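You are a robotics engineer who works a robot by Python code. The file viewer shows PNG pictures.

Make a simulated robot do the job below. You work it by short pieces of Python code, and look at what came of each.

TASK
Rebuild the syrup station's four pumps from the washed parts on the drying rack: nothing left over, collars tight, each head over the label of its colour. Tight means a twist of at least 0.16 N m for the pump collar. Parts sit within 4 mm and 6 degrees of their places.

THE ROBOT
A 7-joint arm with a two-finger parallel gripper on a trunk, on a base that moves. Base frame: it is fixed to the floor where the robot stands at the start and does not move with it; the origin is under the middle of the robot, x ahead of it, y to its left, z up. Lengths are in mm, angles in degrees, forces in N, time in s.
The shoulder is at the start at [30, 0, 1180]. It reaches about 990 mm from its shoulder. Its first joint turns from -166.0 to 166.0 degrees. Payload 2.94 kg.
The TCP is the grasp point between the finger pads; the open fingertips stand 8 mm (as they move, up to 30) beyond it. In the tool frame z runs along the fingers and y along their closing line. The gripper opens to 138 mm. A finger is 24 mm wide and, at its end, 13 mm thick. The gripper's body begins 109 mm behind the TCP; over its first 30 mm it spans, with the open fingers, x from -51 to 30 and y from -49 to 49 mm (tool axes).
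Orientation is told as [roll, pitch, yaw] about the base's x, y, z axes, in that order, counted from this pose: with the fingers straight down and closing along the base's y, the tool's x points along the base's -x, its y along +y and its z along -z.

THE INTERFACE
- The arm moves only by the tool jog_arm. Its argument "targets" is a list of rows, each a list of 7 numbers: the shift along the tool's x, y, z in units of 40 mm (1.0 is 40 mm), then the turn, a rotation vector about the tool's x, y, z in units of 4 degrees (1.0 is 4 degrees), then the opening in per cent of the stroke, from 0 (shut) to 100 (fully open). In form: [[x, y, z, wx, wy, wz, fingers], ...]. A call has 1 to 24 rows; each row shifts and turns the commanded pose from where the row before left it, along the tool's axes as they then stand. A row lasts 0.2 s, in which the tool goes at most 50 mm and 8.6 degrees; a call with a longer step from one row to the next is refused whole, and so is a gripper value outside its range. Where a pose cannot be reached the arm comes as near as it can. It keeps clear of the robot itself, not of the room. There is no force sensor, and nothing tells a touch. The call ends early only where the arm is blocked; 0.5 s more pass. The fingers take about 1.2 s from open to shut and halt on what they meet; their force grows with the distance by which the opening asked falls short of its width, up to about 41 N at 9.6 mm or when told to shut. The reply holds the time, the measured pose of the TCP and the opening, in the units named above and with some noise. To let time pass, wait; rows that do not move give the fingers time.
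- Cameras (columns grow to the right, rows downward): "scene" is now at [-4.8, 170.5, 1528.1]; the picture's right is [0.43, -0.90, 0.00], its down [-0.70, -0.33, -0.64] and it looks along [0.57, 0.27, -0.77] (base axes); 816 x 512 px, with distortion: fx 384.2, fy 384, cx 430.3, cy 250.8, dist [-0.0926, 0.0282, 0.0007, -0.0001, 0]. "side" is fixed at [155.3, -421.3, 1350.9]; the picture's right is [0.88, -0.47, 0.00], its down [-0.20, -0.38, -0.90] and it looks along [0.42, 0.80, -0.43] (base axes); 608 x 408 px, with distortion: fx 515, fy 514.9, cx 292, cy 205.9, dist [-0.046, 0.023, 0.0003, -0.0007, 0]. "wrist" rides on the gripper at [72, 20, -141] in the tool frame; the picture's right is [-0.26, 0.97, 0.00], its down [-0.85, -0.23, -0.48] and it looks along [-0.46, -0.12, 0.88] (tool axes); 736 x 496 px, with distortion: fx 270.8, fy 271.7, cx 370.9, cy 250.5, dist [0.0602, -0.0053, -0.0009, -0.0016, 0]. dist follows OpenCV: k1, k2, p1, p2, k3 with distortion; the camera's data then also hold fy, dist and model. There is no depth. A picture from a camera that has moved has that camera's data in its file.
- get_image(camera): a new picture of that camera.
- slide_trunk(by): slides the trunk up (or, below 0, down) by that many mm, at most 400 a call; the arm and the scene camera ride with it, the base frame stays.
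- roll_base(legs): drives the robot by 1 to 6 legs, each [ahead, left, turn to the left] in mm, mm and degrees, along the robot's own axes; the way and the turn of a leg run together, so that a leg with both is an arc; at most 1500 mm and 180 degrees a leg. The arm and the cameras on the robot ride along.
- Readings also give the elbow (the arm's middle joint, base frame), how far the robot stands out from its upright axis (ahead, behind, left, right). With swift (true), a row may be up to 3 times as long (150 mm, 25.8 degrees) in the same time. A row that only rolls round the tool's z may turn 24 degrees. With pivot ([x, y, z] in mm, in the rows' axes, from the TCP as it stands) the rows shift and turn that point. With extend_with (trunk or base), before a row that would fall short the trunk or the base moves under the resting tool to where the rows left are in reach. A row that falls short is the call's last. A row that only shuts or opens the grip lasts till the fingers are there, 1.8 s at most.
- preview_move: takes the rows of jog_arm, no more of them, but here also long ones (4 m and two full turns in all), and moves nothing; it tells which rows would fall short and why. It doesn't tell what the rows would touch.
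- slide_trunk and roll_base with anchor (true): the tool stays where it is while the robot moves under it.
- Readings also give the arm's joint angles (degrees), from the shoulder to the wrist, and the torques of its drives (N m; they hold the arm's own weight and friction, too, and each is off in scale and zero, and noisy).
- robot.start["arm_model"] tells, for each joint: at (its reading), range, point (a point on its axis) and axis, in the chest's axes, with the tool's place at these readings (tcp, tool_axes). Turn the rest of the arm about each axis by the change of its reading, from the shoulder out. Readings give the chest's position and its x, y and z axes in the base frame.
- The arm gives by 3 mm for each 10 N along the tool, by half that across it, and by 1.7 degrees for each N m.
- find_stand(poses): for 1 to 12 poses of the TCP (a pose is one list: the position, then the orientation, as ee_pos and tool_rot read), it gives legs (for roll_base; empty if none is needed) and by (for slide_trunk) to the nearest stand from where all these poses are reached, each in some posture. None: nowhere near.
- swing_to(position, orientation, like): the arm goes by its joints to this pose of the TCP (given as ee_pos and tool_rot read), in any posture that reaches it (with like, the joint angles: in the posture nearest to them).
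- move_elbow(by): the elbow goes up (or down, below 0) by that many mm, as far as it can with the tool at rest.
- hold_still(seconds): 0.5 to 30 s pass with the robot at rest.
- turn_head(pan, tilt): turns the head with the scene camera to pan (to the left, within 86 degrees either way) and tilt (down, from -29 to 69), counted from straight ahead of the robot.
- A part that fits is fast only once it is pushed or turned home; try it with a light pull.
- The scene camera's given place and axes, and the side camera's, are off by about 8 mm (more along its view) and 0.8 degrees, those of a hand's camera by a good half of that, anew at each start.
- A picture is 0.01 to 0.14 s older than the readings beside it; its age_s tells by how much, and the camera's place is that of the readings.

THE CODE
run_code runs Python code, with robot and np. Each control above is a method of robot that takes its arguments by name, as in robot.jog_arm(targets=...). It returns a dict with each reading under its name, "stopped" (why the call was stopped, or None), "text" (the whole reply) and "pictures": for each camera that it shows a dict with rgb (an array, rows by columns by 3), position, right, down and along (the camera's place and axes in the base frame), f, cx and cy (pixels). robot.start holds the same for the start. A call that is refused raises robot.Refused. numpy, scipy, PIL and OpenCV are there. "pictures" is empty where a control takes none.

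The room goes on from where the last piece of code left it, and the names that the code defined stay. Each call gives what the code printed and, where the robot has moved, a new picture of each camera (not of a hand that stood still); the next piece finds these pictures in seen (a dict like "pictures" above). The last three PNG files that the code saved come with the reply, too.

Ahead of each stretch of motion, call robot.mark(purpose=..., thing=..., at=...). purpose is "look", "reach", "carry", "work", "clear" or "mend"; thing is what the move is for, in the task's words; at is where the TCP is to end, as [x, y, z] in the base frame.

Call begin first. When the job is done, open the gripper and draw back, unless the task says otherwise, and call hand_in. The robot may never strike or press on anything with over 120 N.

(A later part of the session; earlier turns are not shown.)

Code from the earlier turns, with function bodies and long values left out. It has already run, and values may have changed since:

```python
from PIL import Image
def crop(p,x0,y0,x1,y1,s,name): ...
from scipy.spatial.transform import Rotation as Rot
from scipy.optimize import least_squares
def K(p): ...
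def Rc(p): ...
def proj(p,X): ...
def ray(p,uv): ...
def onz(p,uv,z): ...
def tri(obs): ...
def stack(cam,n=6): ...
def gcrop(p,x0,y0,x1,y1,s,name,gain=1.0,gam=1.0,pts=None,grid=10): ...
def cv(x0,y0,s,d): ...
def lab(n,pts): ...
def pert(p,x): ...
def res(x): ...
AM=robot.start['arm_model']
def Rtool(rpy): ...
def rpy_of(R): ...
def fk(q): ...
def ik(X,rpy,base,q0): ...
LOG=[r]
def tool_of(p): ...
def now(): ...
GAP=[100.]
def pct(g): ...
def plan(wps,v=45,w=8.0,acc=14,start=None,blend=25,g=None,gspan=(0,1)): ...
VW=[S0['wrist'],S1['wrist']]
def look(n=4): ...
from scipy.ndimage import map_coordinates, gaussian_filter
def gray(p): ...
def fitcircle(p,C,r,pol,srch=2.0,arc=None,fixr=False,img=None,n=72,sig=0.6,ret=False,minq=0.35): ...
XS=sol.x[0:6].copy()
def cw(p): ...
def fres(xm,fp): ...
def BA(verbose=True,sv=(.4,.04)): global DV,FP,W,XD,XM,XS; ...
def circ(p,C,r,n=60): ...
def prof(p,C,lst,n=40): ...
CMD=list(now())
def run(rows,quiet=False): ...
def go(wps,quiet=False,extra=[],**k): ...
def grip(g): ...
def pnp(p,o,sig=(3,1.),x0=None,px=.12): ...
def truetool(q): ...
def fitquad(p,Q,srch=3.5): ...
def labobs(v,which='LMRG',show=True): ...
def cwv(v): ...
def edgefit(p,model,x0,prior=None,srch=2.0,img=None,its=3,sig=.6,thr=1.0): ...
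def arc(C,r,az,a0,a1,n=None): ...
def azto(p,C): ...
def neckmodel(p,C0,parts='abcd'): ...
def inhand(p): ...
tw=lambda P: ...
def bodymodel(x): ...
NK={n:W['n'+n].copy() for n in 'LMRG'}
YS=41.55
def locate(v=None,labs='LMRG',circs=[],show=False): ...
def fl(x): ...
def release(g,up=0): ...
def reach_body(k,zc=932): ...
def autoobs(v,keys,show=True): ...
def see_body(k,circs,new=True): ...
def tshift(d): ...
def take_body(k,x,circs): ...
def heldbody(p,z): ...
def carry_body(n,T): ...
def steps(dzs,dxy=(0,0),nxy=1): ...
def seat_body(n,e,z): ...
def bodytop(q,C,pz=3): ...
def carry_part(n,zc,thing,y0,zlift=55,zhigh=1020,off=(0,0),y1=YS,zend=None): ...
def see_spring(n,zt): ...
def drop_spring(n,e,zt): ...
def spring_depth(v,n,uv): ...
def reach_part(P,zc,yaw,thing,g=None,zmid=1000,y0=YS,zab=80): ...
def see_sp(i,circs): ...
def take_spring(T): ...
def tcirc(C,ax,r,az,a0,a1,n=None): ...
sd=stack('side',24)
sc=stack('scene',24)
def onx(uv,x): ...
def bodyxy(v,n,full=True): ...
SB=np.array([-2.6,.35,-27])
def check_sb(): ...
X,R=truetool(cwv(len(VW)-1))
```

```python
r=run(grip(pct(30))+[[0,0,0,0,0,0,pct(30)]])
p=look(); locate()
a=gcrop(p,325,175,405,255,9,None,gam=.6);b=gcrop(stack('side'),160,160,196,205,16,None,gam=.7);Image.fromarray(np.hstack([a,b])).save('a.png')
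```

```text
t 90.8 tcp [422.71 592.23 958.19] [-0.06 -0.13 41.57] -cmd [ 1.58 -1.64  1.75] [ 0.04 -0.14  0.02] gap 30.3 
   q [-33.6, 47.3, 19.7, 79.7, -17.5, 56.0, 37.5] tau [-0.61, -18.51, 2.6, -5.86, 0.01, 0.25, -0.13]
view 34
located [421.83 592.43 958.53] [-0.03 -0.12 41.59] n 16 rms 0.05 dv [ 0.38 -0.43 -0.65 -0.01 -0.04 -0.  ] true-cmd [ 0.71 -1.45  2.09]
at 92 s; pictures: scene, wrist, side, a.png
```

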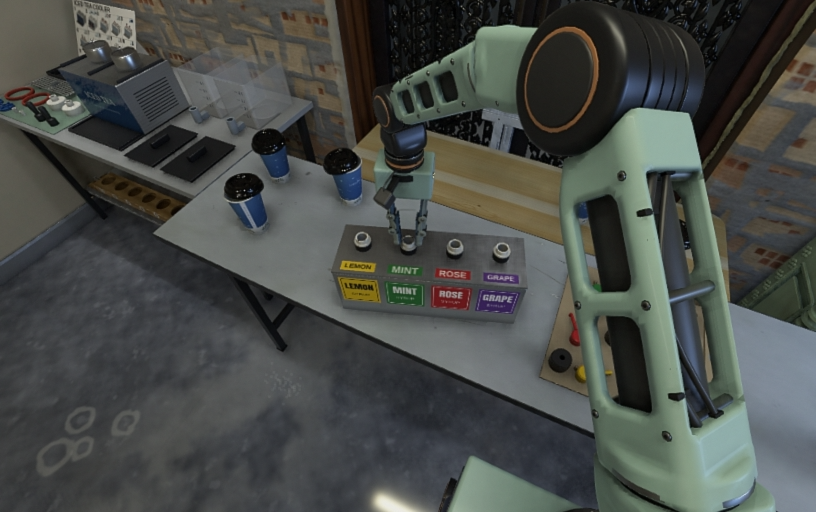

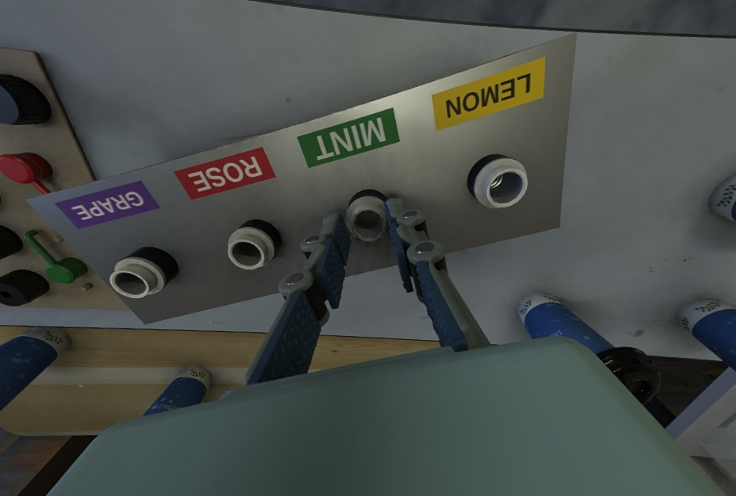

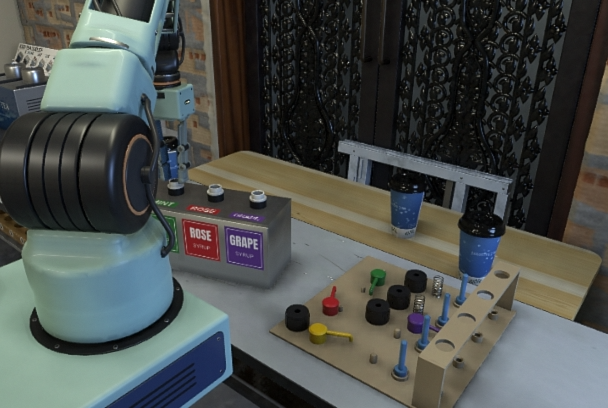

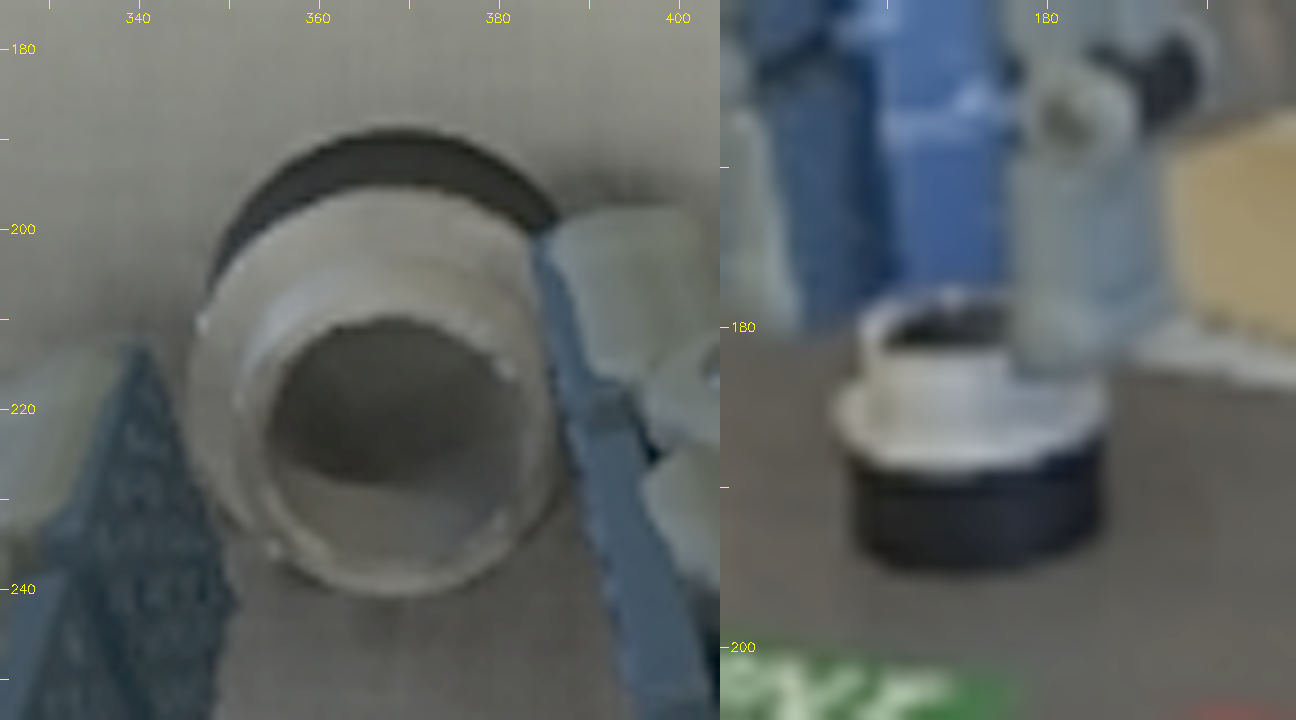

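```python
print(r['pictures'].keys())
prev=dict(seen)
sc2=stack('scene',8); sd2=stack('side',8)
def diff(a,b):
    A=a['rgb'].astype(float);B=b['rgb'].astype(float);B=B*A.mean((0,1))/B.mean((0,1))
    return np.clip(gaussian_filter(np.abs(A-B).mean(2),1)*8,0,255).astype(np.uint8)
Image.fromarray(np.vstack([np.hstack([diff(sc2,sc),np.pad(diff(VW[34],VW[33]),((0,16),(0,0)))]),np.pad(diff(sd2,sd),((0,0),(0,816+736-608)))])).save('a.png')
gcrop(sc2,250,160,700,440,3,'b.png',gam=.6,grid=20)
gcrop(VW[34],0,0,736,400,2,'c.png',gam=.6,grid=20)
```

```text
dict_keys([])
at 92 s; pictures: a.png, b.png, c.png
```

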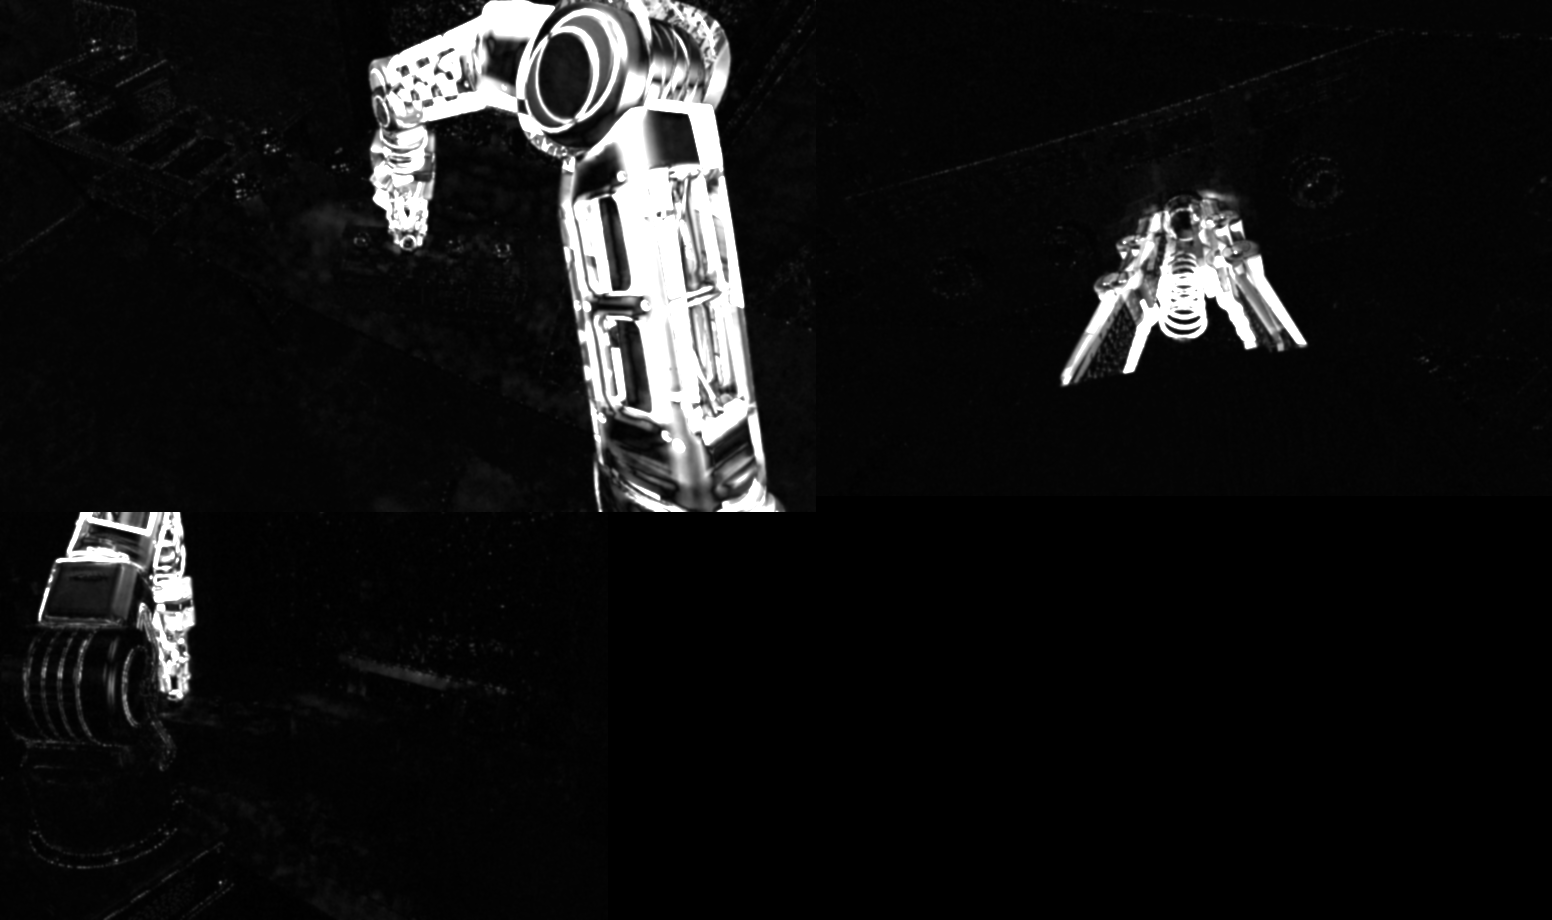

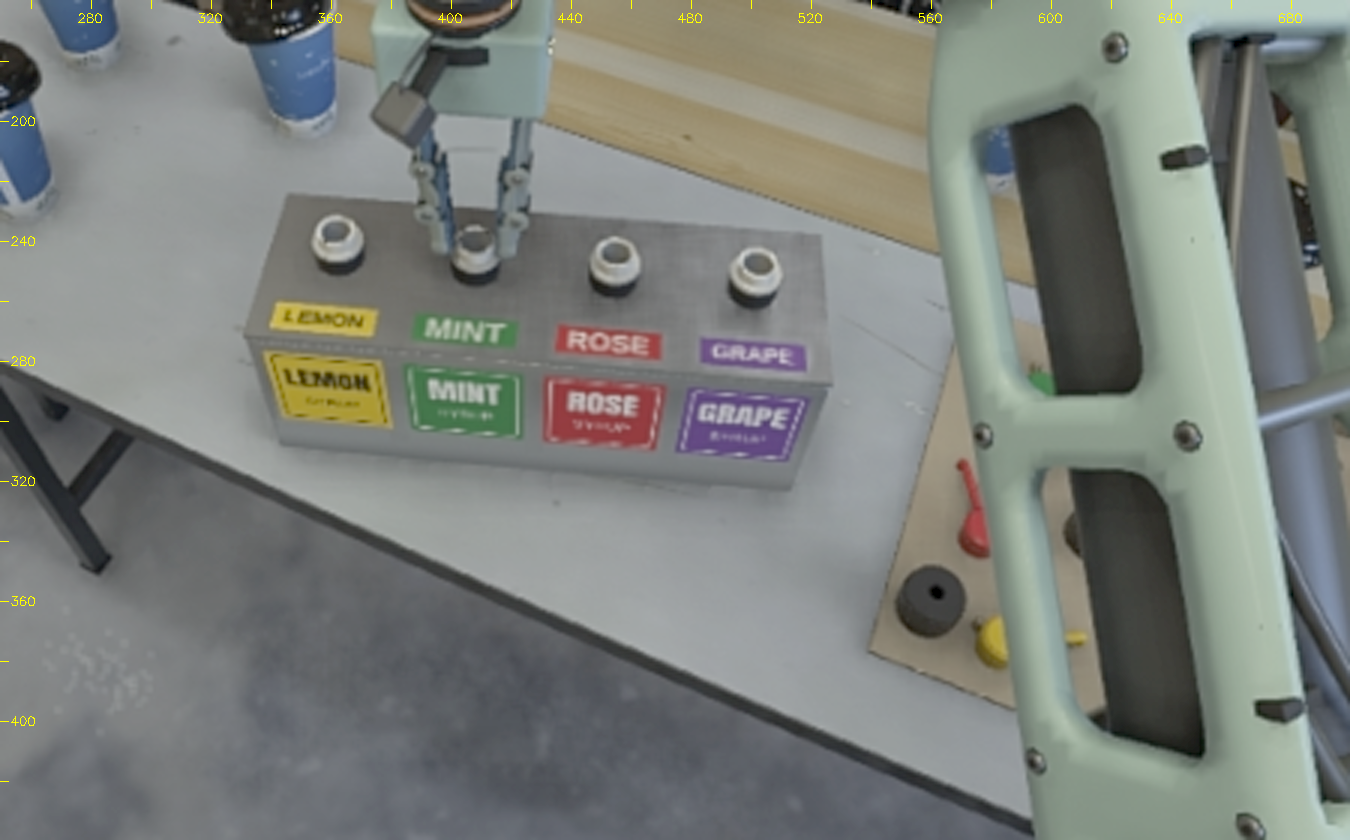

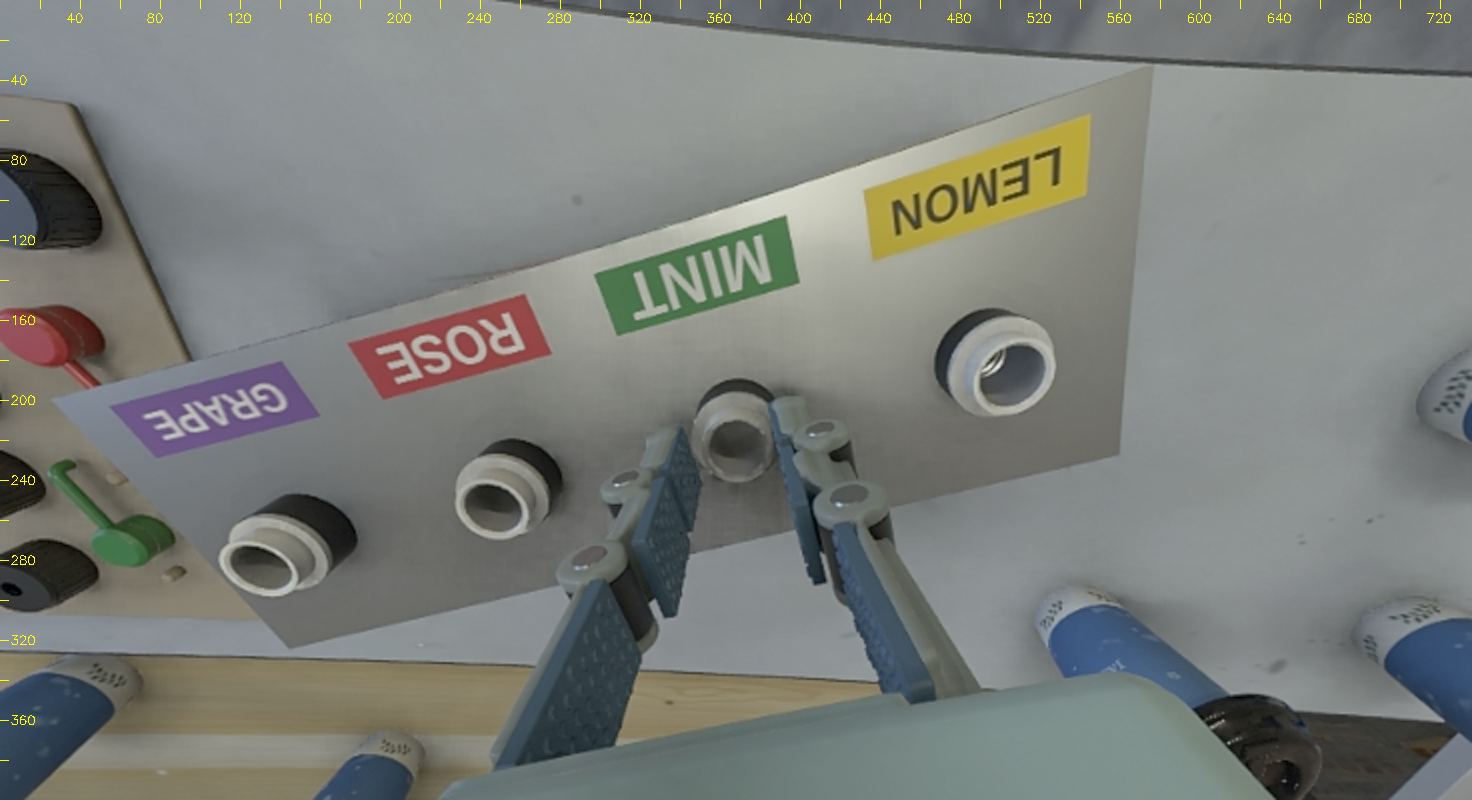

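```python
FW=np.array([np.cos(np.radians(YS)),np.sin(np.radians(YS)),0]); LF=np.array([-FW[1],FW[0],0])
t=NK['M']+FW*80-LF*23; t[2]=1000
robot.mark(purpose='mend',thing='find the spring',at=list(t))
c=CMD[0]
r=go([([c[0],c[1],985],YS),(t,YS)],v=30,acc=8,blend=15)
p=look(); locate()
gcrop(p,0,0,736,400,2,'a.png',gam=.6,grid=20)
uv=proj(cwv(len(VW)-1),NK['M'])[0].astype(int);gcrop(p,uv[0]-40,uv[1]-40,uv[0]+40,uv[1]+40,9,'b.png',gam=.5)
```

```text
t 93.6 tcp [ 499.12  627.64 1002.04] [ 0.05 -0.2  41.47] -cmd [ 1.09 -3.01  2.04] [ 0.17 -0.12 -0.08] gap 30.3 
   q [-31.9, 55.0, 19.3, 56.6, -16.7, 70.6, 29.2] tau [-1.13, -21.22, 2.21, -6.13, -0.09, 0.16, -0.06]
view 35
located [ 498.81  627.58 1002.41] [ 0.05 -0.2  41.5 ] n 4 rms 0.07 dv [ 0.03 -0.08 -0.47 -0.   -0.02  0.02] true-cmd [ 0.79 -3.07  2.41]
at 94 s; pictures: scene, wrist, side, a.png, b.png
```

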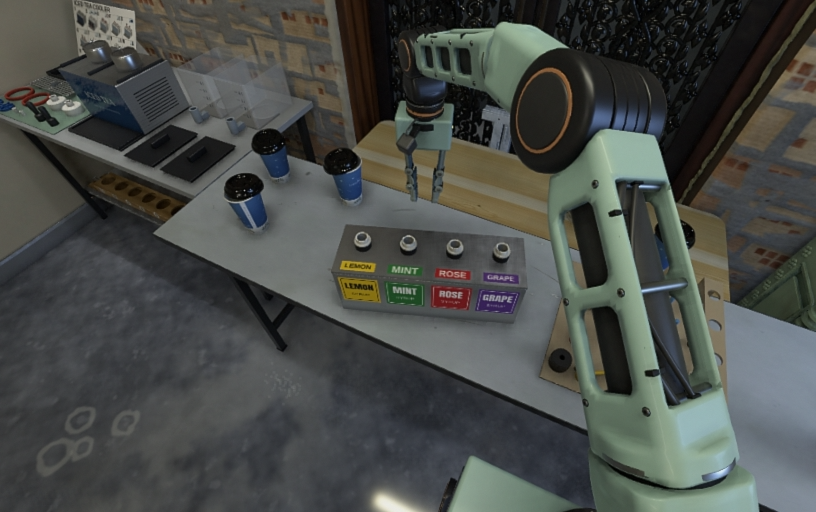

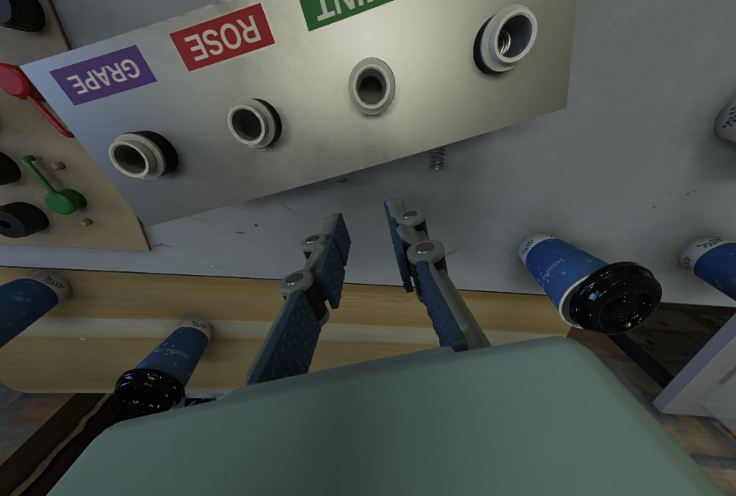

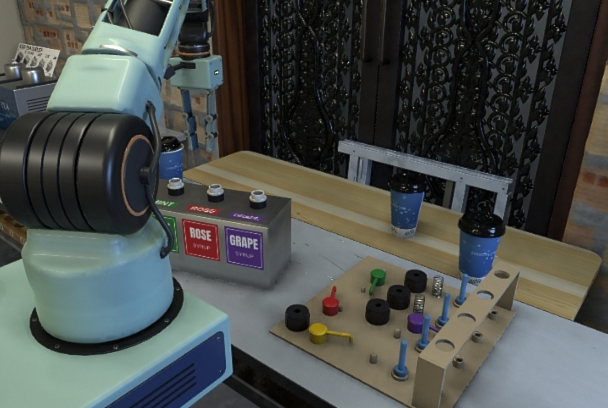

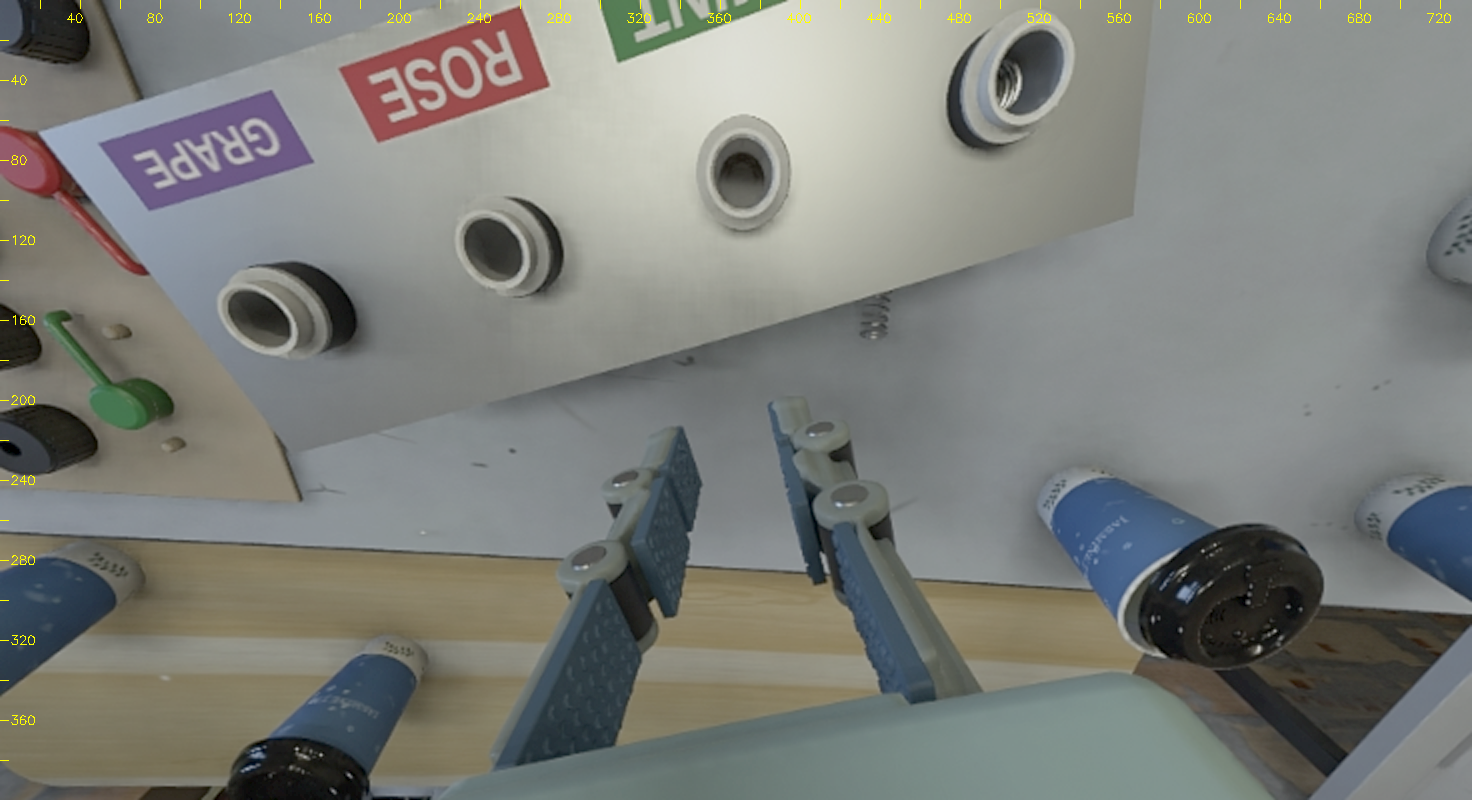

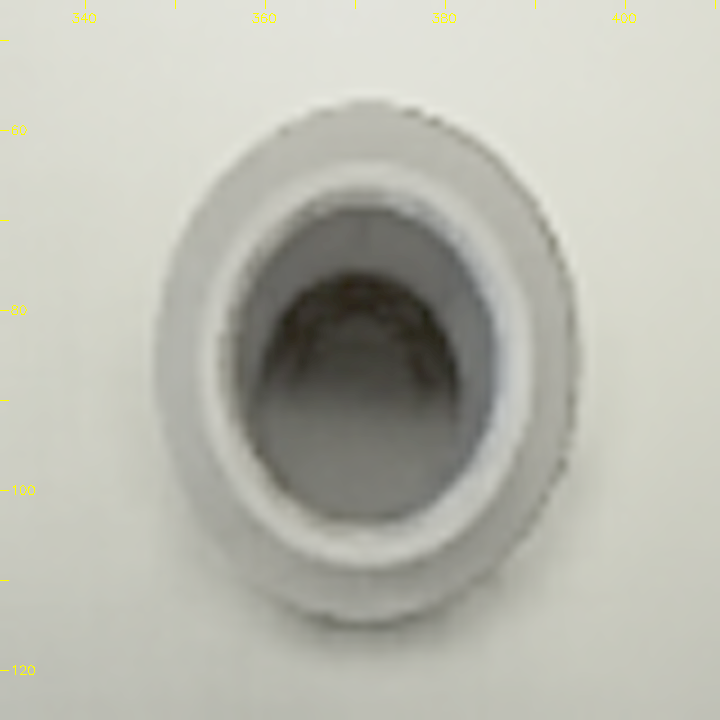

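```python
v=35;q=cwv(v)
gcrop(VW[v],410,130,465,185,16,'a.png',gam=.6,grid=5)
def sl(X): d=np.array(X)-NK['M']; return np.array([d@FW,d@LF,X[2]]).round(1)
for uv in [(437,168),(438,147)]: X=onz(q,uv,758.5);print(uv,X.round(1),sl(X))
for uv in [(566.5,107.5),(146,225.5),(19.5,65.5)]: X=onz(q,uv,899);print('corner',X.round(1),sl(X))
for nm_,uv,z in [('cup base',(542,258),749),('cup lid',(615,298),899),('cup2 base',(712,258),749),('cup3 lid',(150,390),899),('table edge',(500,292),749),('table edge',(200,273),749)]: X=onz(q,uv,z);print(nm_,X.round(1),sl(X))
print(tri([(q,(615,298)),(pert(sc2,XS),(342.5,159))]))
```

```text
(437, 168) [462.7 719.2 758.5] [112.3  66.7 758.5]
(438, 147) [439.  705.2 758.5] [ 85.3  71.9 758.5]
corner [367.5 742.8 899. ] [ 56.7 147.5 899. ]
corner [625.1 450.8 899. ] [  55.9 -241.9  899. ]
corner [529.4 365.1 899. ] [ -72.6 -242.5  899. ]
cup base [512.5 963.6 749. ] [311.7 216.5 749. ]
cup lid [487.1 935.5 899. ] [274.  212.4 899. ]
cup2 base [ 396.1 1201.3  749. ] [382.2 471.6 749. ]
cup3 lid [882.9 483.1 899. ] [ 270.1 -388.7  899. ]
table edge [600.5 947.3 749. ] [366.7 146.  749. ]
table edge [795.9 451.4 749. ] [ 184.1 -354.7  749. ]
(array([484.91705611, 920.78248643, 913.00446279]), [array([2.2, 2. ]), array([0.3, 1. ])])
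at 94 s; pictures: a.png
```

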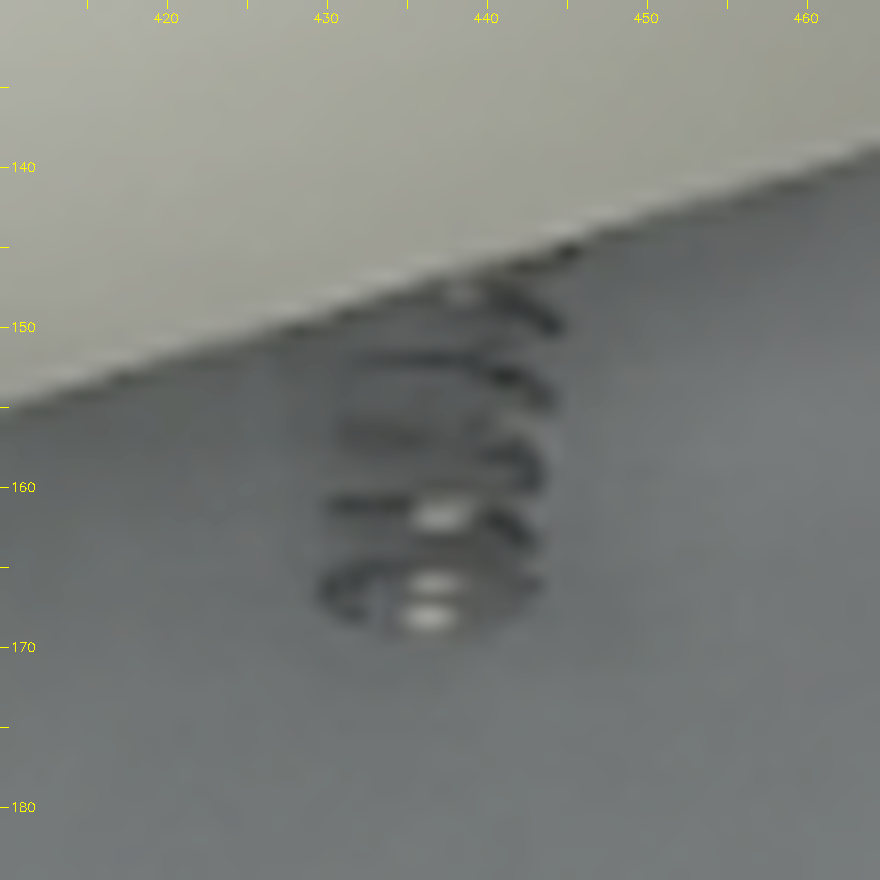

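```python
print(tri([(cwv(1),(394.1,177.9)),(cwv(0),(483.7,167)),(cwv(34),(288.3,99.8))]))
q=cwv(35)
Ef=onz(q,(436.3,166.5),758.5); Em=onz(q,(438.0,151),758.5); sd_=(Em-Ef)/np.linalg.norm(Em-Ef); print(Ef.round(1),sl(Ef),sd_.round(3),np.degrees(np.arctan2(-sd_[1],-sd_[0])))
def Rpick(s,al,camlow):
    al=np.radians(al); z=s*np.sin(al)+np.array([0,0,-np.cos(al)]); x=s*np.cos(al)+np.array([0,0,np.sin(al)])
    if camlow: x=-x
    return np.c_[x,np.cross(z,x),z]
LIM=np.array(AM['range'])
def ik2(X,Rw,base,q0,zs=1178.4):
    Rb=Rot.from_euler('z',base[2],degrees=True).as_matrix(); Xc=Rb.T@(np.array(X)-[base[0],base[1],zs]); Rt=Rb.T@Rw
    def f(q):
        p,R=fk(q); return np.r_[p-Xc,300*Rot.from_matrix(R@Rt.T).as_rotvec(),.002*(q-q0),.03*q[2]]
    s=least_squares(f,np.clip(q0,LIM[:,0]+1,LIM[:,1]-1),bounds=(LIM[:,0],LIM[:,1])); return s.x.round(0),np.abs(s.fun[:6]).max().round(1)
N_=np.array([np.cos(np.radians(22)),np.sin(np.radians(22))]);L_=np.array([-N_[1],N_[0]]);B0=np.array([170.9,37.7])
for dn,dl in ((0,250),(0,330),(0,400),(40,250),(40,330)):
    b=np.r_[B0+dn*N_+dl*L_,22]
    for al in (30,40):
        Rw=Rpick(sd_,al,True); X=Ef-Rw[:,2]*25
        print(dn,dl,al,*ik2(X,Rw,b,np.array([-20,60,0,50,0,90,-150.])),*ik2(X,Rw,b,np.array([-20,60,0,50,0,90,-150.]),1100))
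```

```text
(array([395.36935971, 479.27191227, 748.51031595]), [array([0.2, 0.1]), array([-0.2,  0.1]), array([ 0. , -0.3])])
[461.4 717.2 758.5] [110.   66.  758.5] [-0.892 -0.452  0.   ] 26.861562696793218
0 250 30 [ -24.   98.    0.   11.    9.   99. -162.] 3.6 [ -24.   84.    0.   26.    9.   98. -162.] 0.0
0 250 40 [ -22.   98.    2.   11.   10.  104. -162.] 27.8 [ -23.   93.    1.   11.   11.  111. -161.] 20.8
0 330 30 [ -18.   85.    0.   38.    6.   86. -169.] 0.0 [ -18.   74.    0.   47.    6.   89. -169.] 0.0
0 330 40 [ -17.   99.    1.   11.    7.  106. -168.] 14.7 [ -17.   93.    0.   11.    8.  114. -167.] 6.2
0 400 30 [  -9.   80.    6.   48.   -2.   81. -172.] 0.0 [  -9.   70.    5.   55.   -1.   84. -172.] 0.0
0 400 40 [ -10.  100.   15.   11.  -11.  108. -172.] 5.9 [ -10.   87.    7.   26.   -2.  107. -172.] 0.0
40 250 30 [ -25.   82.    0.   43.   10.   83. -163.] 0.0 [ -25.   72.    0.   51.   10.   86. -163.] 0.0
40 250 40 [ -24.  100.    0.   11.   13.  106. -161.] 9.2 [ -24.   94.    0.   11.   13.  113. -160.] 0.7
40 330 30 [ -19.   76.    0.   57.    7.   76. -170.] 0.0 [ -19.   67.    0.   63.    7.   80. -169.] 0.0
40 330 40 [ -18.   91.    0.   30.    8.   98. -169.] 0.0 [ -18.   79.    0.   43.    8.   98. -169.] 0.0
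at 94 s; pictures: none, as the robot has not moved
```

```python
ZTAB=748.5
Ef=onz(q,(436.3,166.5),758.3)
robot.mark(purpose='mend',thing='fallen spring behind the station',at=[499,628,1002])
r=robot.roll_base(legs=[[40,280,0]],anchor=True);print(r['text']);LOG.append({k:v for k,v in r.items() if k!='pictures'})
X,R=now();CMD[0]=X-[0,-1,2];CMD[1]=Rtool([0,0,YS]);print(X,rpy_of(R))
p=look();locate()
RP=Rpick(sd_,30,True)
def pickpose(Ef,s,RP,zc=750.2):
    c=Ef+3*s; c[2]=zc; return c-RP@[12,0,29.8]
XP=pickpose(Ef,sd_,RP);print(XP,rpy_of(RP))
H=XP-RP[:,2]*45
rows=plan([([500,700,1000],124),([H[0]+10,H[1]+5,930],rpy_of(RP)),(H,rpy_of(RP))],start=tuple(CMD),v=40,w=8.4,acc=10,g=pct(40));print(len(rows))
```

```text
t: 99.7
ee_pos: [498.3, 626.0, 1003.7]
tool_rot: [0.0, -0.4, 41.5]
finger_gap: 30.3
joint angles: [-1.4, 28.1, 20.8, 105.6, -12.9, 48.2, 8.9]
joint torques: [-0.57, -14.04, 1.88, -5.12, -0.03, 0.35, -0.13]
elbow: [310.4, 410.0, 1480.5]
trunk travel left (down, up): [-400.0, 54.0]
robot x, y, heading: [104.5, 311.4, 21.6]
stands out: [535.0, 283.0, 283.0, 283.0]
chest position: [104.6, 311.3, 1180.5]
chest axes: [[0.9288, 0.3705, 0.0001], [-0.3705, 0.9288, -0.0006], [-0.0003, 0.0005, 1.0]]
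head pan, tilt: [25.3, 50.5]
[ 498.43971409  627.9137147  1002.73798604] [ 0.14831614 -0.38175135 41.54822258]
view 36
located [ 498.21  626.48 1002.5 ] [ 0.14 -0.38 41.53] n 4 rms 0.07 dv [-1.14 -0.84 -0.2  -0.    0.02 -0.01] true-cmd [-0.23 -2.44  1.76]
[462.79849082 717.92944954 782.00755703] [   0.         -30.        -153.1384373]
26
at 100 s; pictures: scene, wrist, side
```

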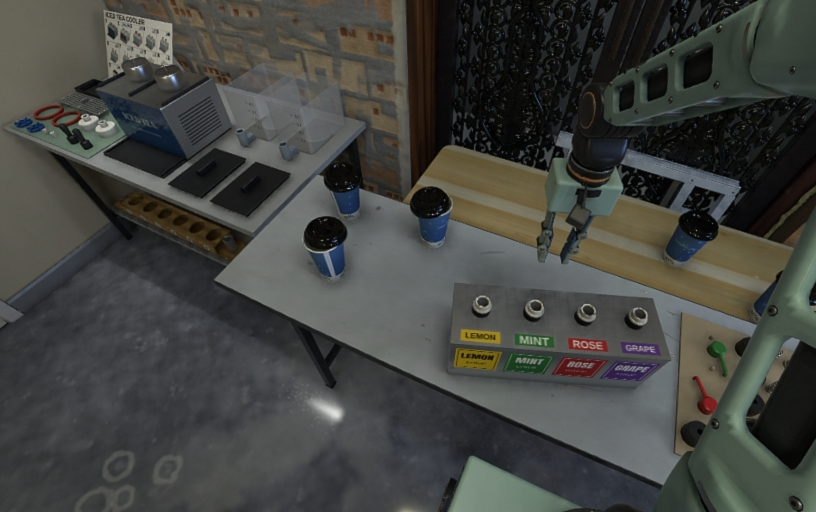

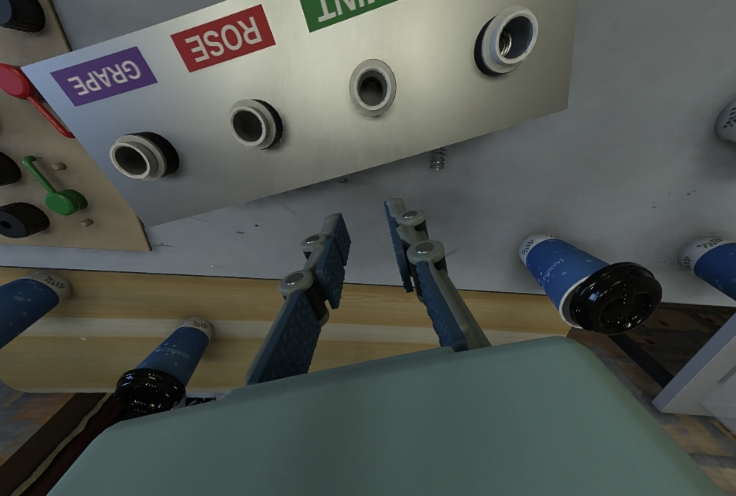

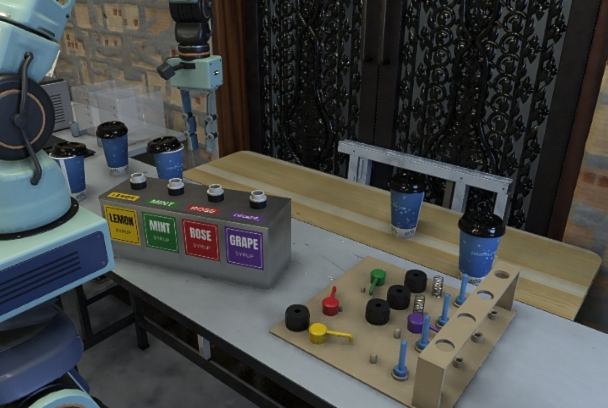

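```python
def longrows(wps):
    X,R=CMD;rows=[]
    for P,o in wps:
        R2=Rtool([0,0,o] if np.isscalar(o) else o);P=np.array(P,float)
        rows.append([*map(float,R.T@(P-X)/40),*map(float,np.degrees(Rot.from_matrix(R.T@R2).as_rotvec())/4),GAP[0]]);X,R=P,R2
    return rows
wps=[([500,700,1000],124),([H[0]+5,H[1]+3,940],rpy_of(RP)),(H,rpy_of(RP))]
print(H,sl(H))
print(robot.preview_move(targets=longrows(wps+[(XP,rpy_of(RP))]))['text'])
b=(104.5,311.4,21.7)
for P,o in wps+[(XP,rpy_of(RP))]: print(*ik2(P,Rtool([0,0,o] if np.isscalar(o) else o),b,np.array([-10,60,10,50,0,70,-120.])))
```

```text
[482.8707599  728.09576716 820.9787002 ] [133.3  60.  821. ]
every row is in reach
[-24.  34.  -0.  94.   0.  52. -78.] 0.0
[ -23.   65.    0.   51.    9.   92. -164.] 0.0
[ -23.   76.    0.   49.    9.   84. -165.] 0.0
[ -24.   77.    0.   55.    9.   77. -166.] 0.0
at 100 s; pictures: scene, wrist, side
```

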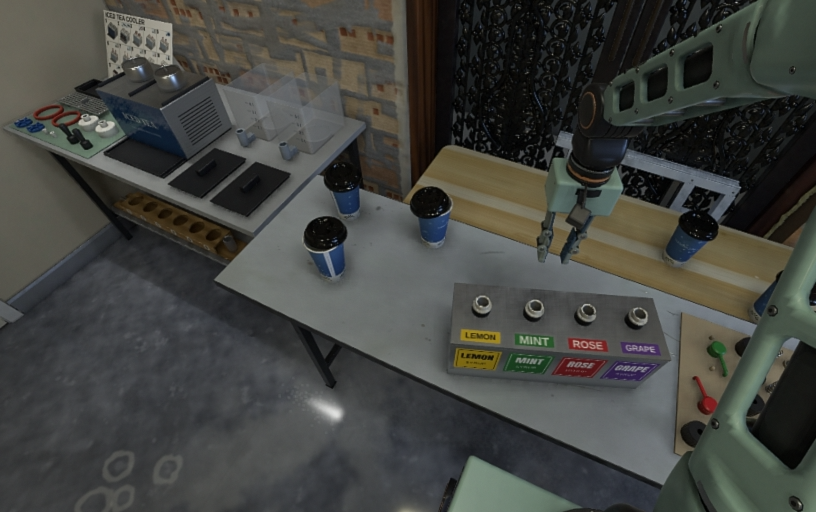

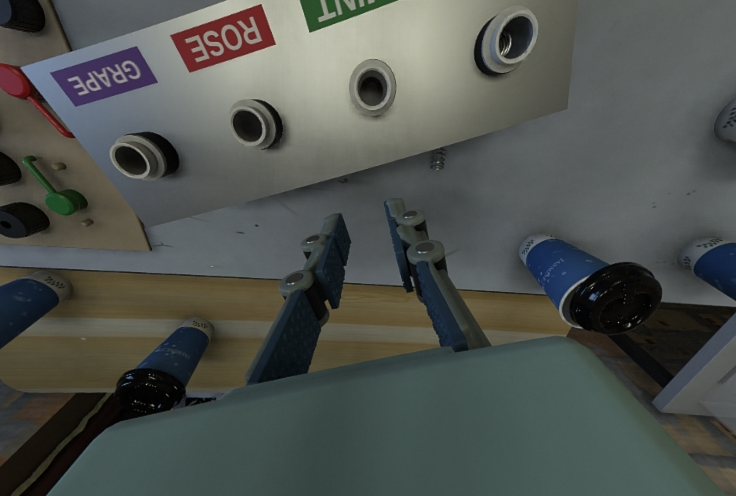

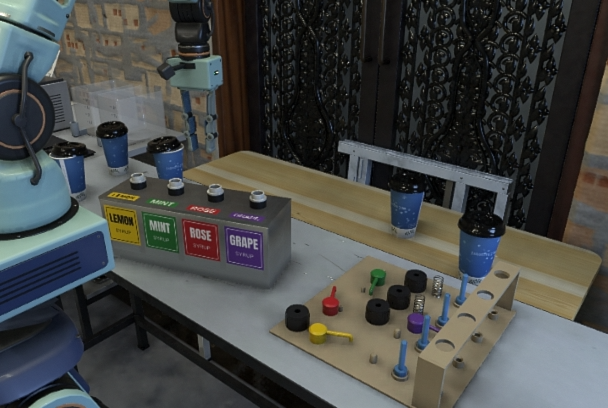

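```python
robot.mark(purpose='mend',thing='fallen spring behind the station',at=list(XP))
r=go(wps,v=40,w=8.4,acc=14,g=pct(40))
p=look(6);q=cw(p)
pts=np.vstack([Ef+sd_*d+9.43*(np.cos(a)*np.array([0,0,1])+np.sin(a)*np.cross(sd_,[0,0,1])) for d in (0,42) for a in np.linspace(0,6.28,24)])
gcrop(p,300,120,440,260,7,'a.png',gam=.55,pts=proj(q,pts))
```

```text
t 106.0 tcp [483.21 727.07 821.27] [  -0.48  -29.82 -153.  ] -cmd [ 0.34 -1.03  0.29] [ 0.46  0.03 -0.1 ] gap 39.7 
   q [-4.2, 84.1, 48.9, 49.8, -37.8, 88.2, -145.6] tau [-0.39, -21.15, 5.38, -2.45, 0.49, 0.9, -0.08]
view 37
at 106 s; pictures: scene, wrist, side, a.png
```

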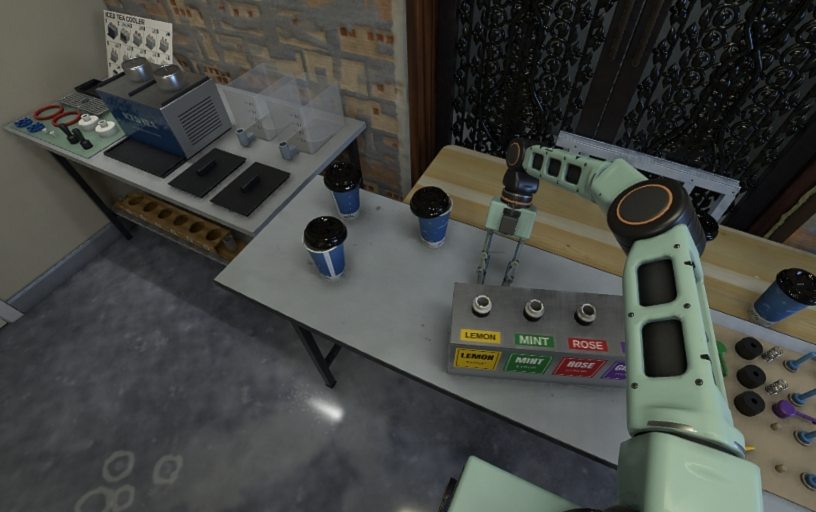

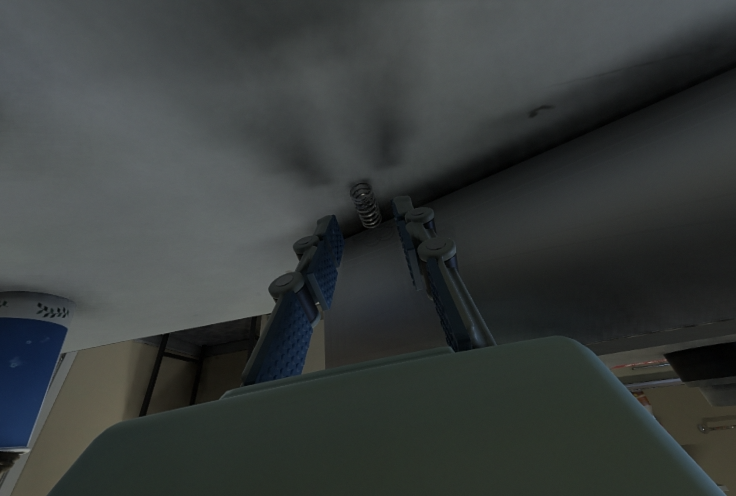

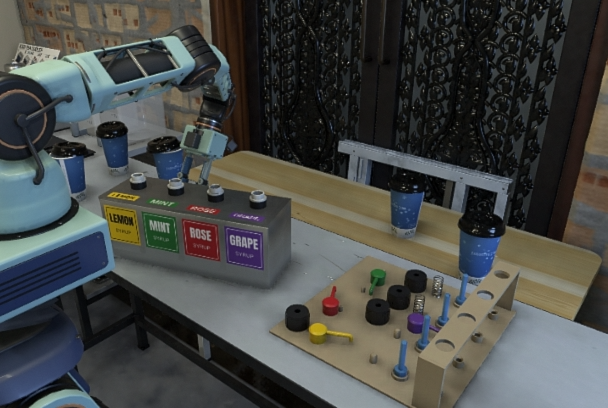

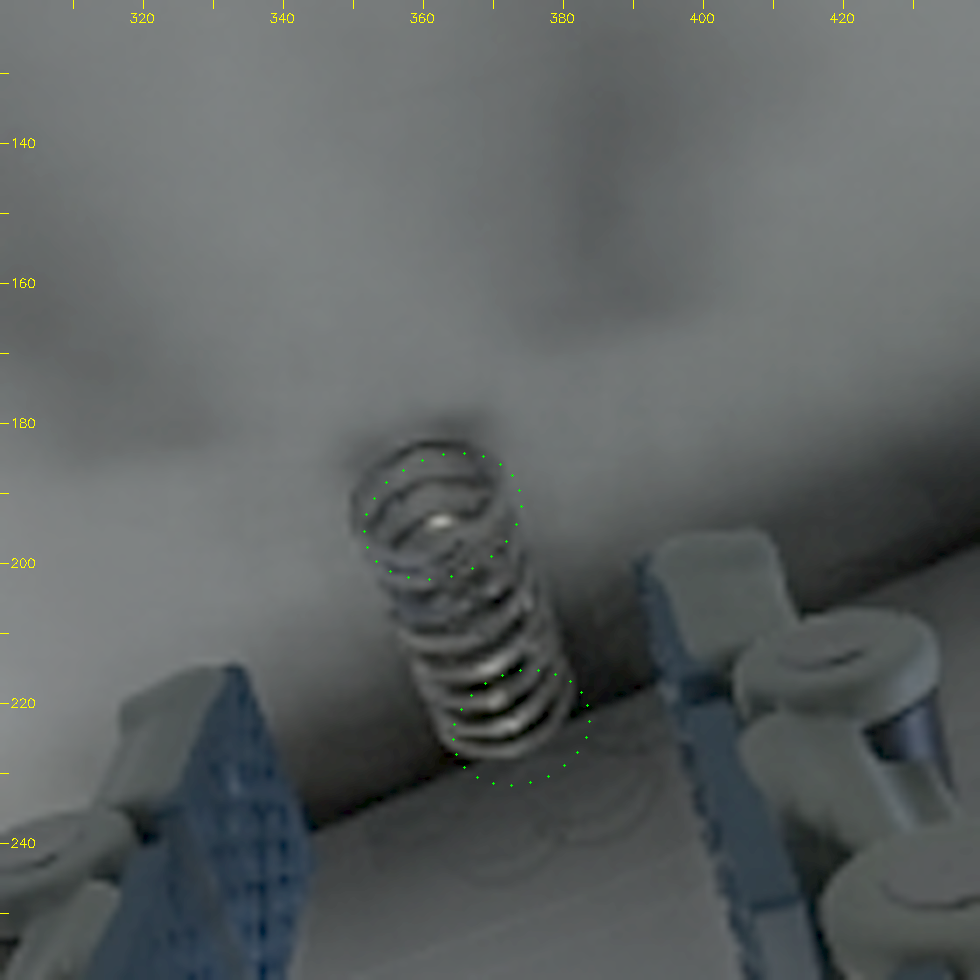

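```python
def ringpts(C,s,r,a0,a1,up=np.array([0,0,1.])):
    u=up-s*(up@s);u/=np.linalg.norm(u);w=np.cross(s,u);a=np.radians(np.linspace(a0,a1,max(5,int((a1-a0)/8))));return C+r*(np.cos(a)[:,None]*u+np.sin(a)[:,None]*w)
def m(x):
    E=np.array([x[0],x[1],758.2]);s=np.array([np.cos(x[2]),np.sin(x[2]),0]);N=E+s*x[3]
    return [(ringpts(E,s,9.43,100,260),E,1),(ringpts(N,s,9.43,-70,70),N,0)]
E0=onz(q,(361.3,191.7),758.2)
x,e,pts=edgefit(q,m,np.r_[E0[:2],np.arctan2(sd_[1],sd_[0]),39],srch=1.5);print(x.round(2),np.degrees(x[2]),round(e,2),Ef)
print(tri([(q,proj(q,[x[0],x[1],758.2])[0]),(cwv(35),(436.3,166.5))]))
gcrop(p,335,170,400,240,12,'a.png',gam=.55,pts=proj(q,np.vstack([a[0] for a in m(x)])))
```

```text
[463.51 719.51  -2.68  38.36] -153.2822418652737 0.17 [461.4534747  717.24821809 758.3       ]
(array([461.44975722, 718.41807684, 755.74649461]), [array([ 0.5, -0.2]), array([ 0.3, -0. ])])
at 106 s; pictures: a.png
```

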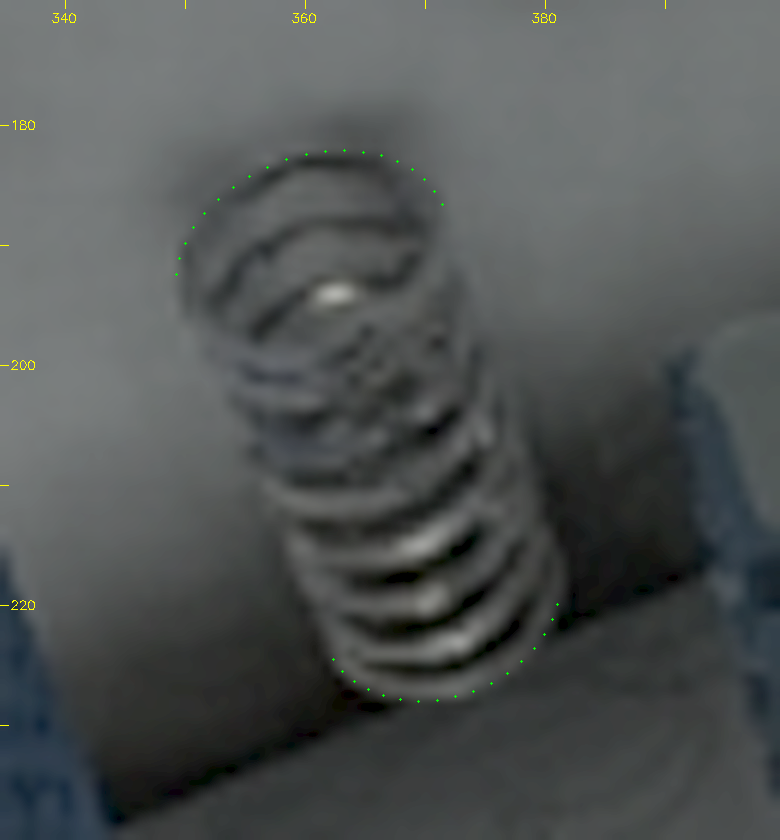

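```python
def onf(q,uv,f):
    d=ray(q,uv);t=(f-(q['position']-NK['M'])@FW)/(d@FW);return q['position']+t*d
g=gaussian_filter(gray(p),.7)
for u in (350,386,470,520,580,650):
    v0=int(238-(u-344)*.425); col=g[v0-9:v0+9,u]; k=np.argmax(np.diff(col)); print(u,v0-9+k+.5,sl(onf(q,(u,v0-9+k+.5),56.3)))
# dark mark on the table, seen in views 35 and 37
gcrop(VW[35],330,170,360,195,16,'a.png',gam=.6,grid=5);gcrop(p,520,95,565,125,12,'b.png',gam=.5,grid=5)
```

```text
350 236.5 [ 56.3 110.6 750.9]
386 220.5 [ 56.3  68.7 750.2]
470 184.5 [ 56.3 -13.5 750.6]
520 162.5 [ 56.3 -53.7 750.5]
580 135.5 [ 56.3 -95.3 749.8]
650 104.5 [  56.3 -135.7  749.7]
at 106 s; pictures: a.png, b.png
```

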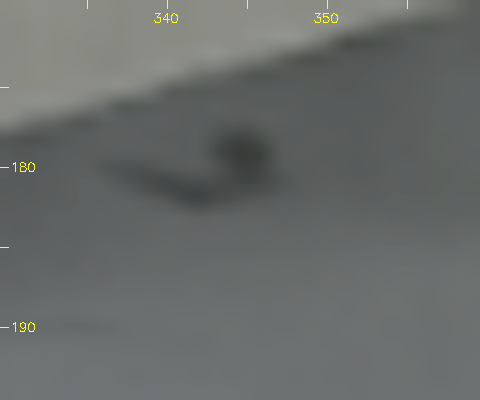

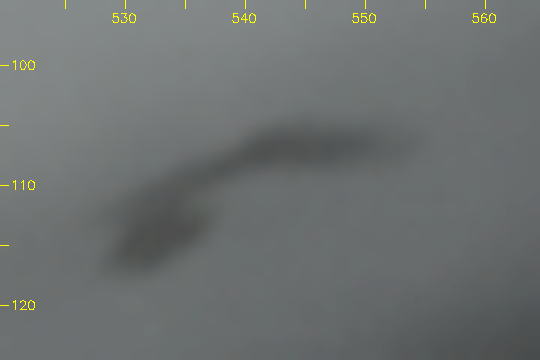

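```python
print(tri([(cwv(35),(344.6,179.0)),(q,(533,114.3))]))
Ef2=np.array([463.2,719.3,758.2])
XP=pickpose(Ef2,sd_,RP,749.7)
X,R=now();off=(X-CMD[0])*.6;print(XP,off)
r=go([(XP-off,rpy_of(RP))],v=14,acc=4,g=pct(32))
p=look(6);q=cw(p);X,R=tool_of(p)
x,e,pts=edgefit(q,m,np.r_[463.5,719.5,-2.675,38.4],srch=2.5,prior=np.array([5,5,.05,1]));print(x.round(2),round(e,2),'far end in tool',(R.T@(np.r_[x[:2],758.2]-X)).round(2),'corner',(X+R@[12,0,29.6]).round(1))
gcrop(p,320,170,420,280,8,'a.png',gam=.5,pts=proj(q,np.vstack([a[0] for a in m(x)])))
```

```text
(array([536.7824539 , 608.80401369, 746.73434463]), [array([ 0.3, -0.2]), array([ 0.9, -0.5])])
[464.54501613 719.98123146 781.50755703] [ 0.20117103 -0.61543597  0.17289828]
t 107.8 tcp [464.78 718.08 783.9 ] [  -0.29  -29.99 -153.25] -cmd [ 0.43 -2.51  2.57] [ 0.23  0.11 -0.26] gap 33.1 
   q [-3.5, 86.1, 47.5, 54.1, -38.5, 83.0, -144.2] tau [-0.79, -20.12, 5.7, -2.26, 0.54, 0.96, -0.13]
view 38
[462.72 721.08  -2.66  36.95] 0.61 far end in tool [12.43 -3.49 22.52] corner [460.8 716.2 752.3]
at 108 s; pictures: scene, wrist, side, a.png
```

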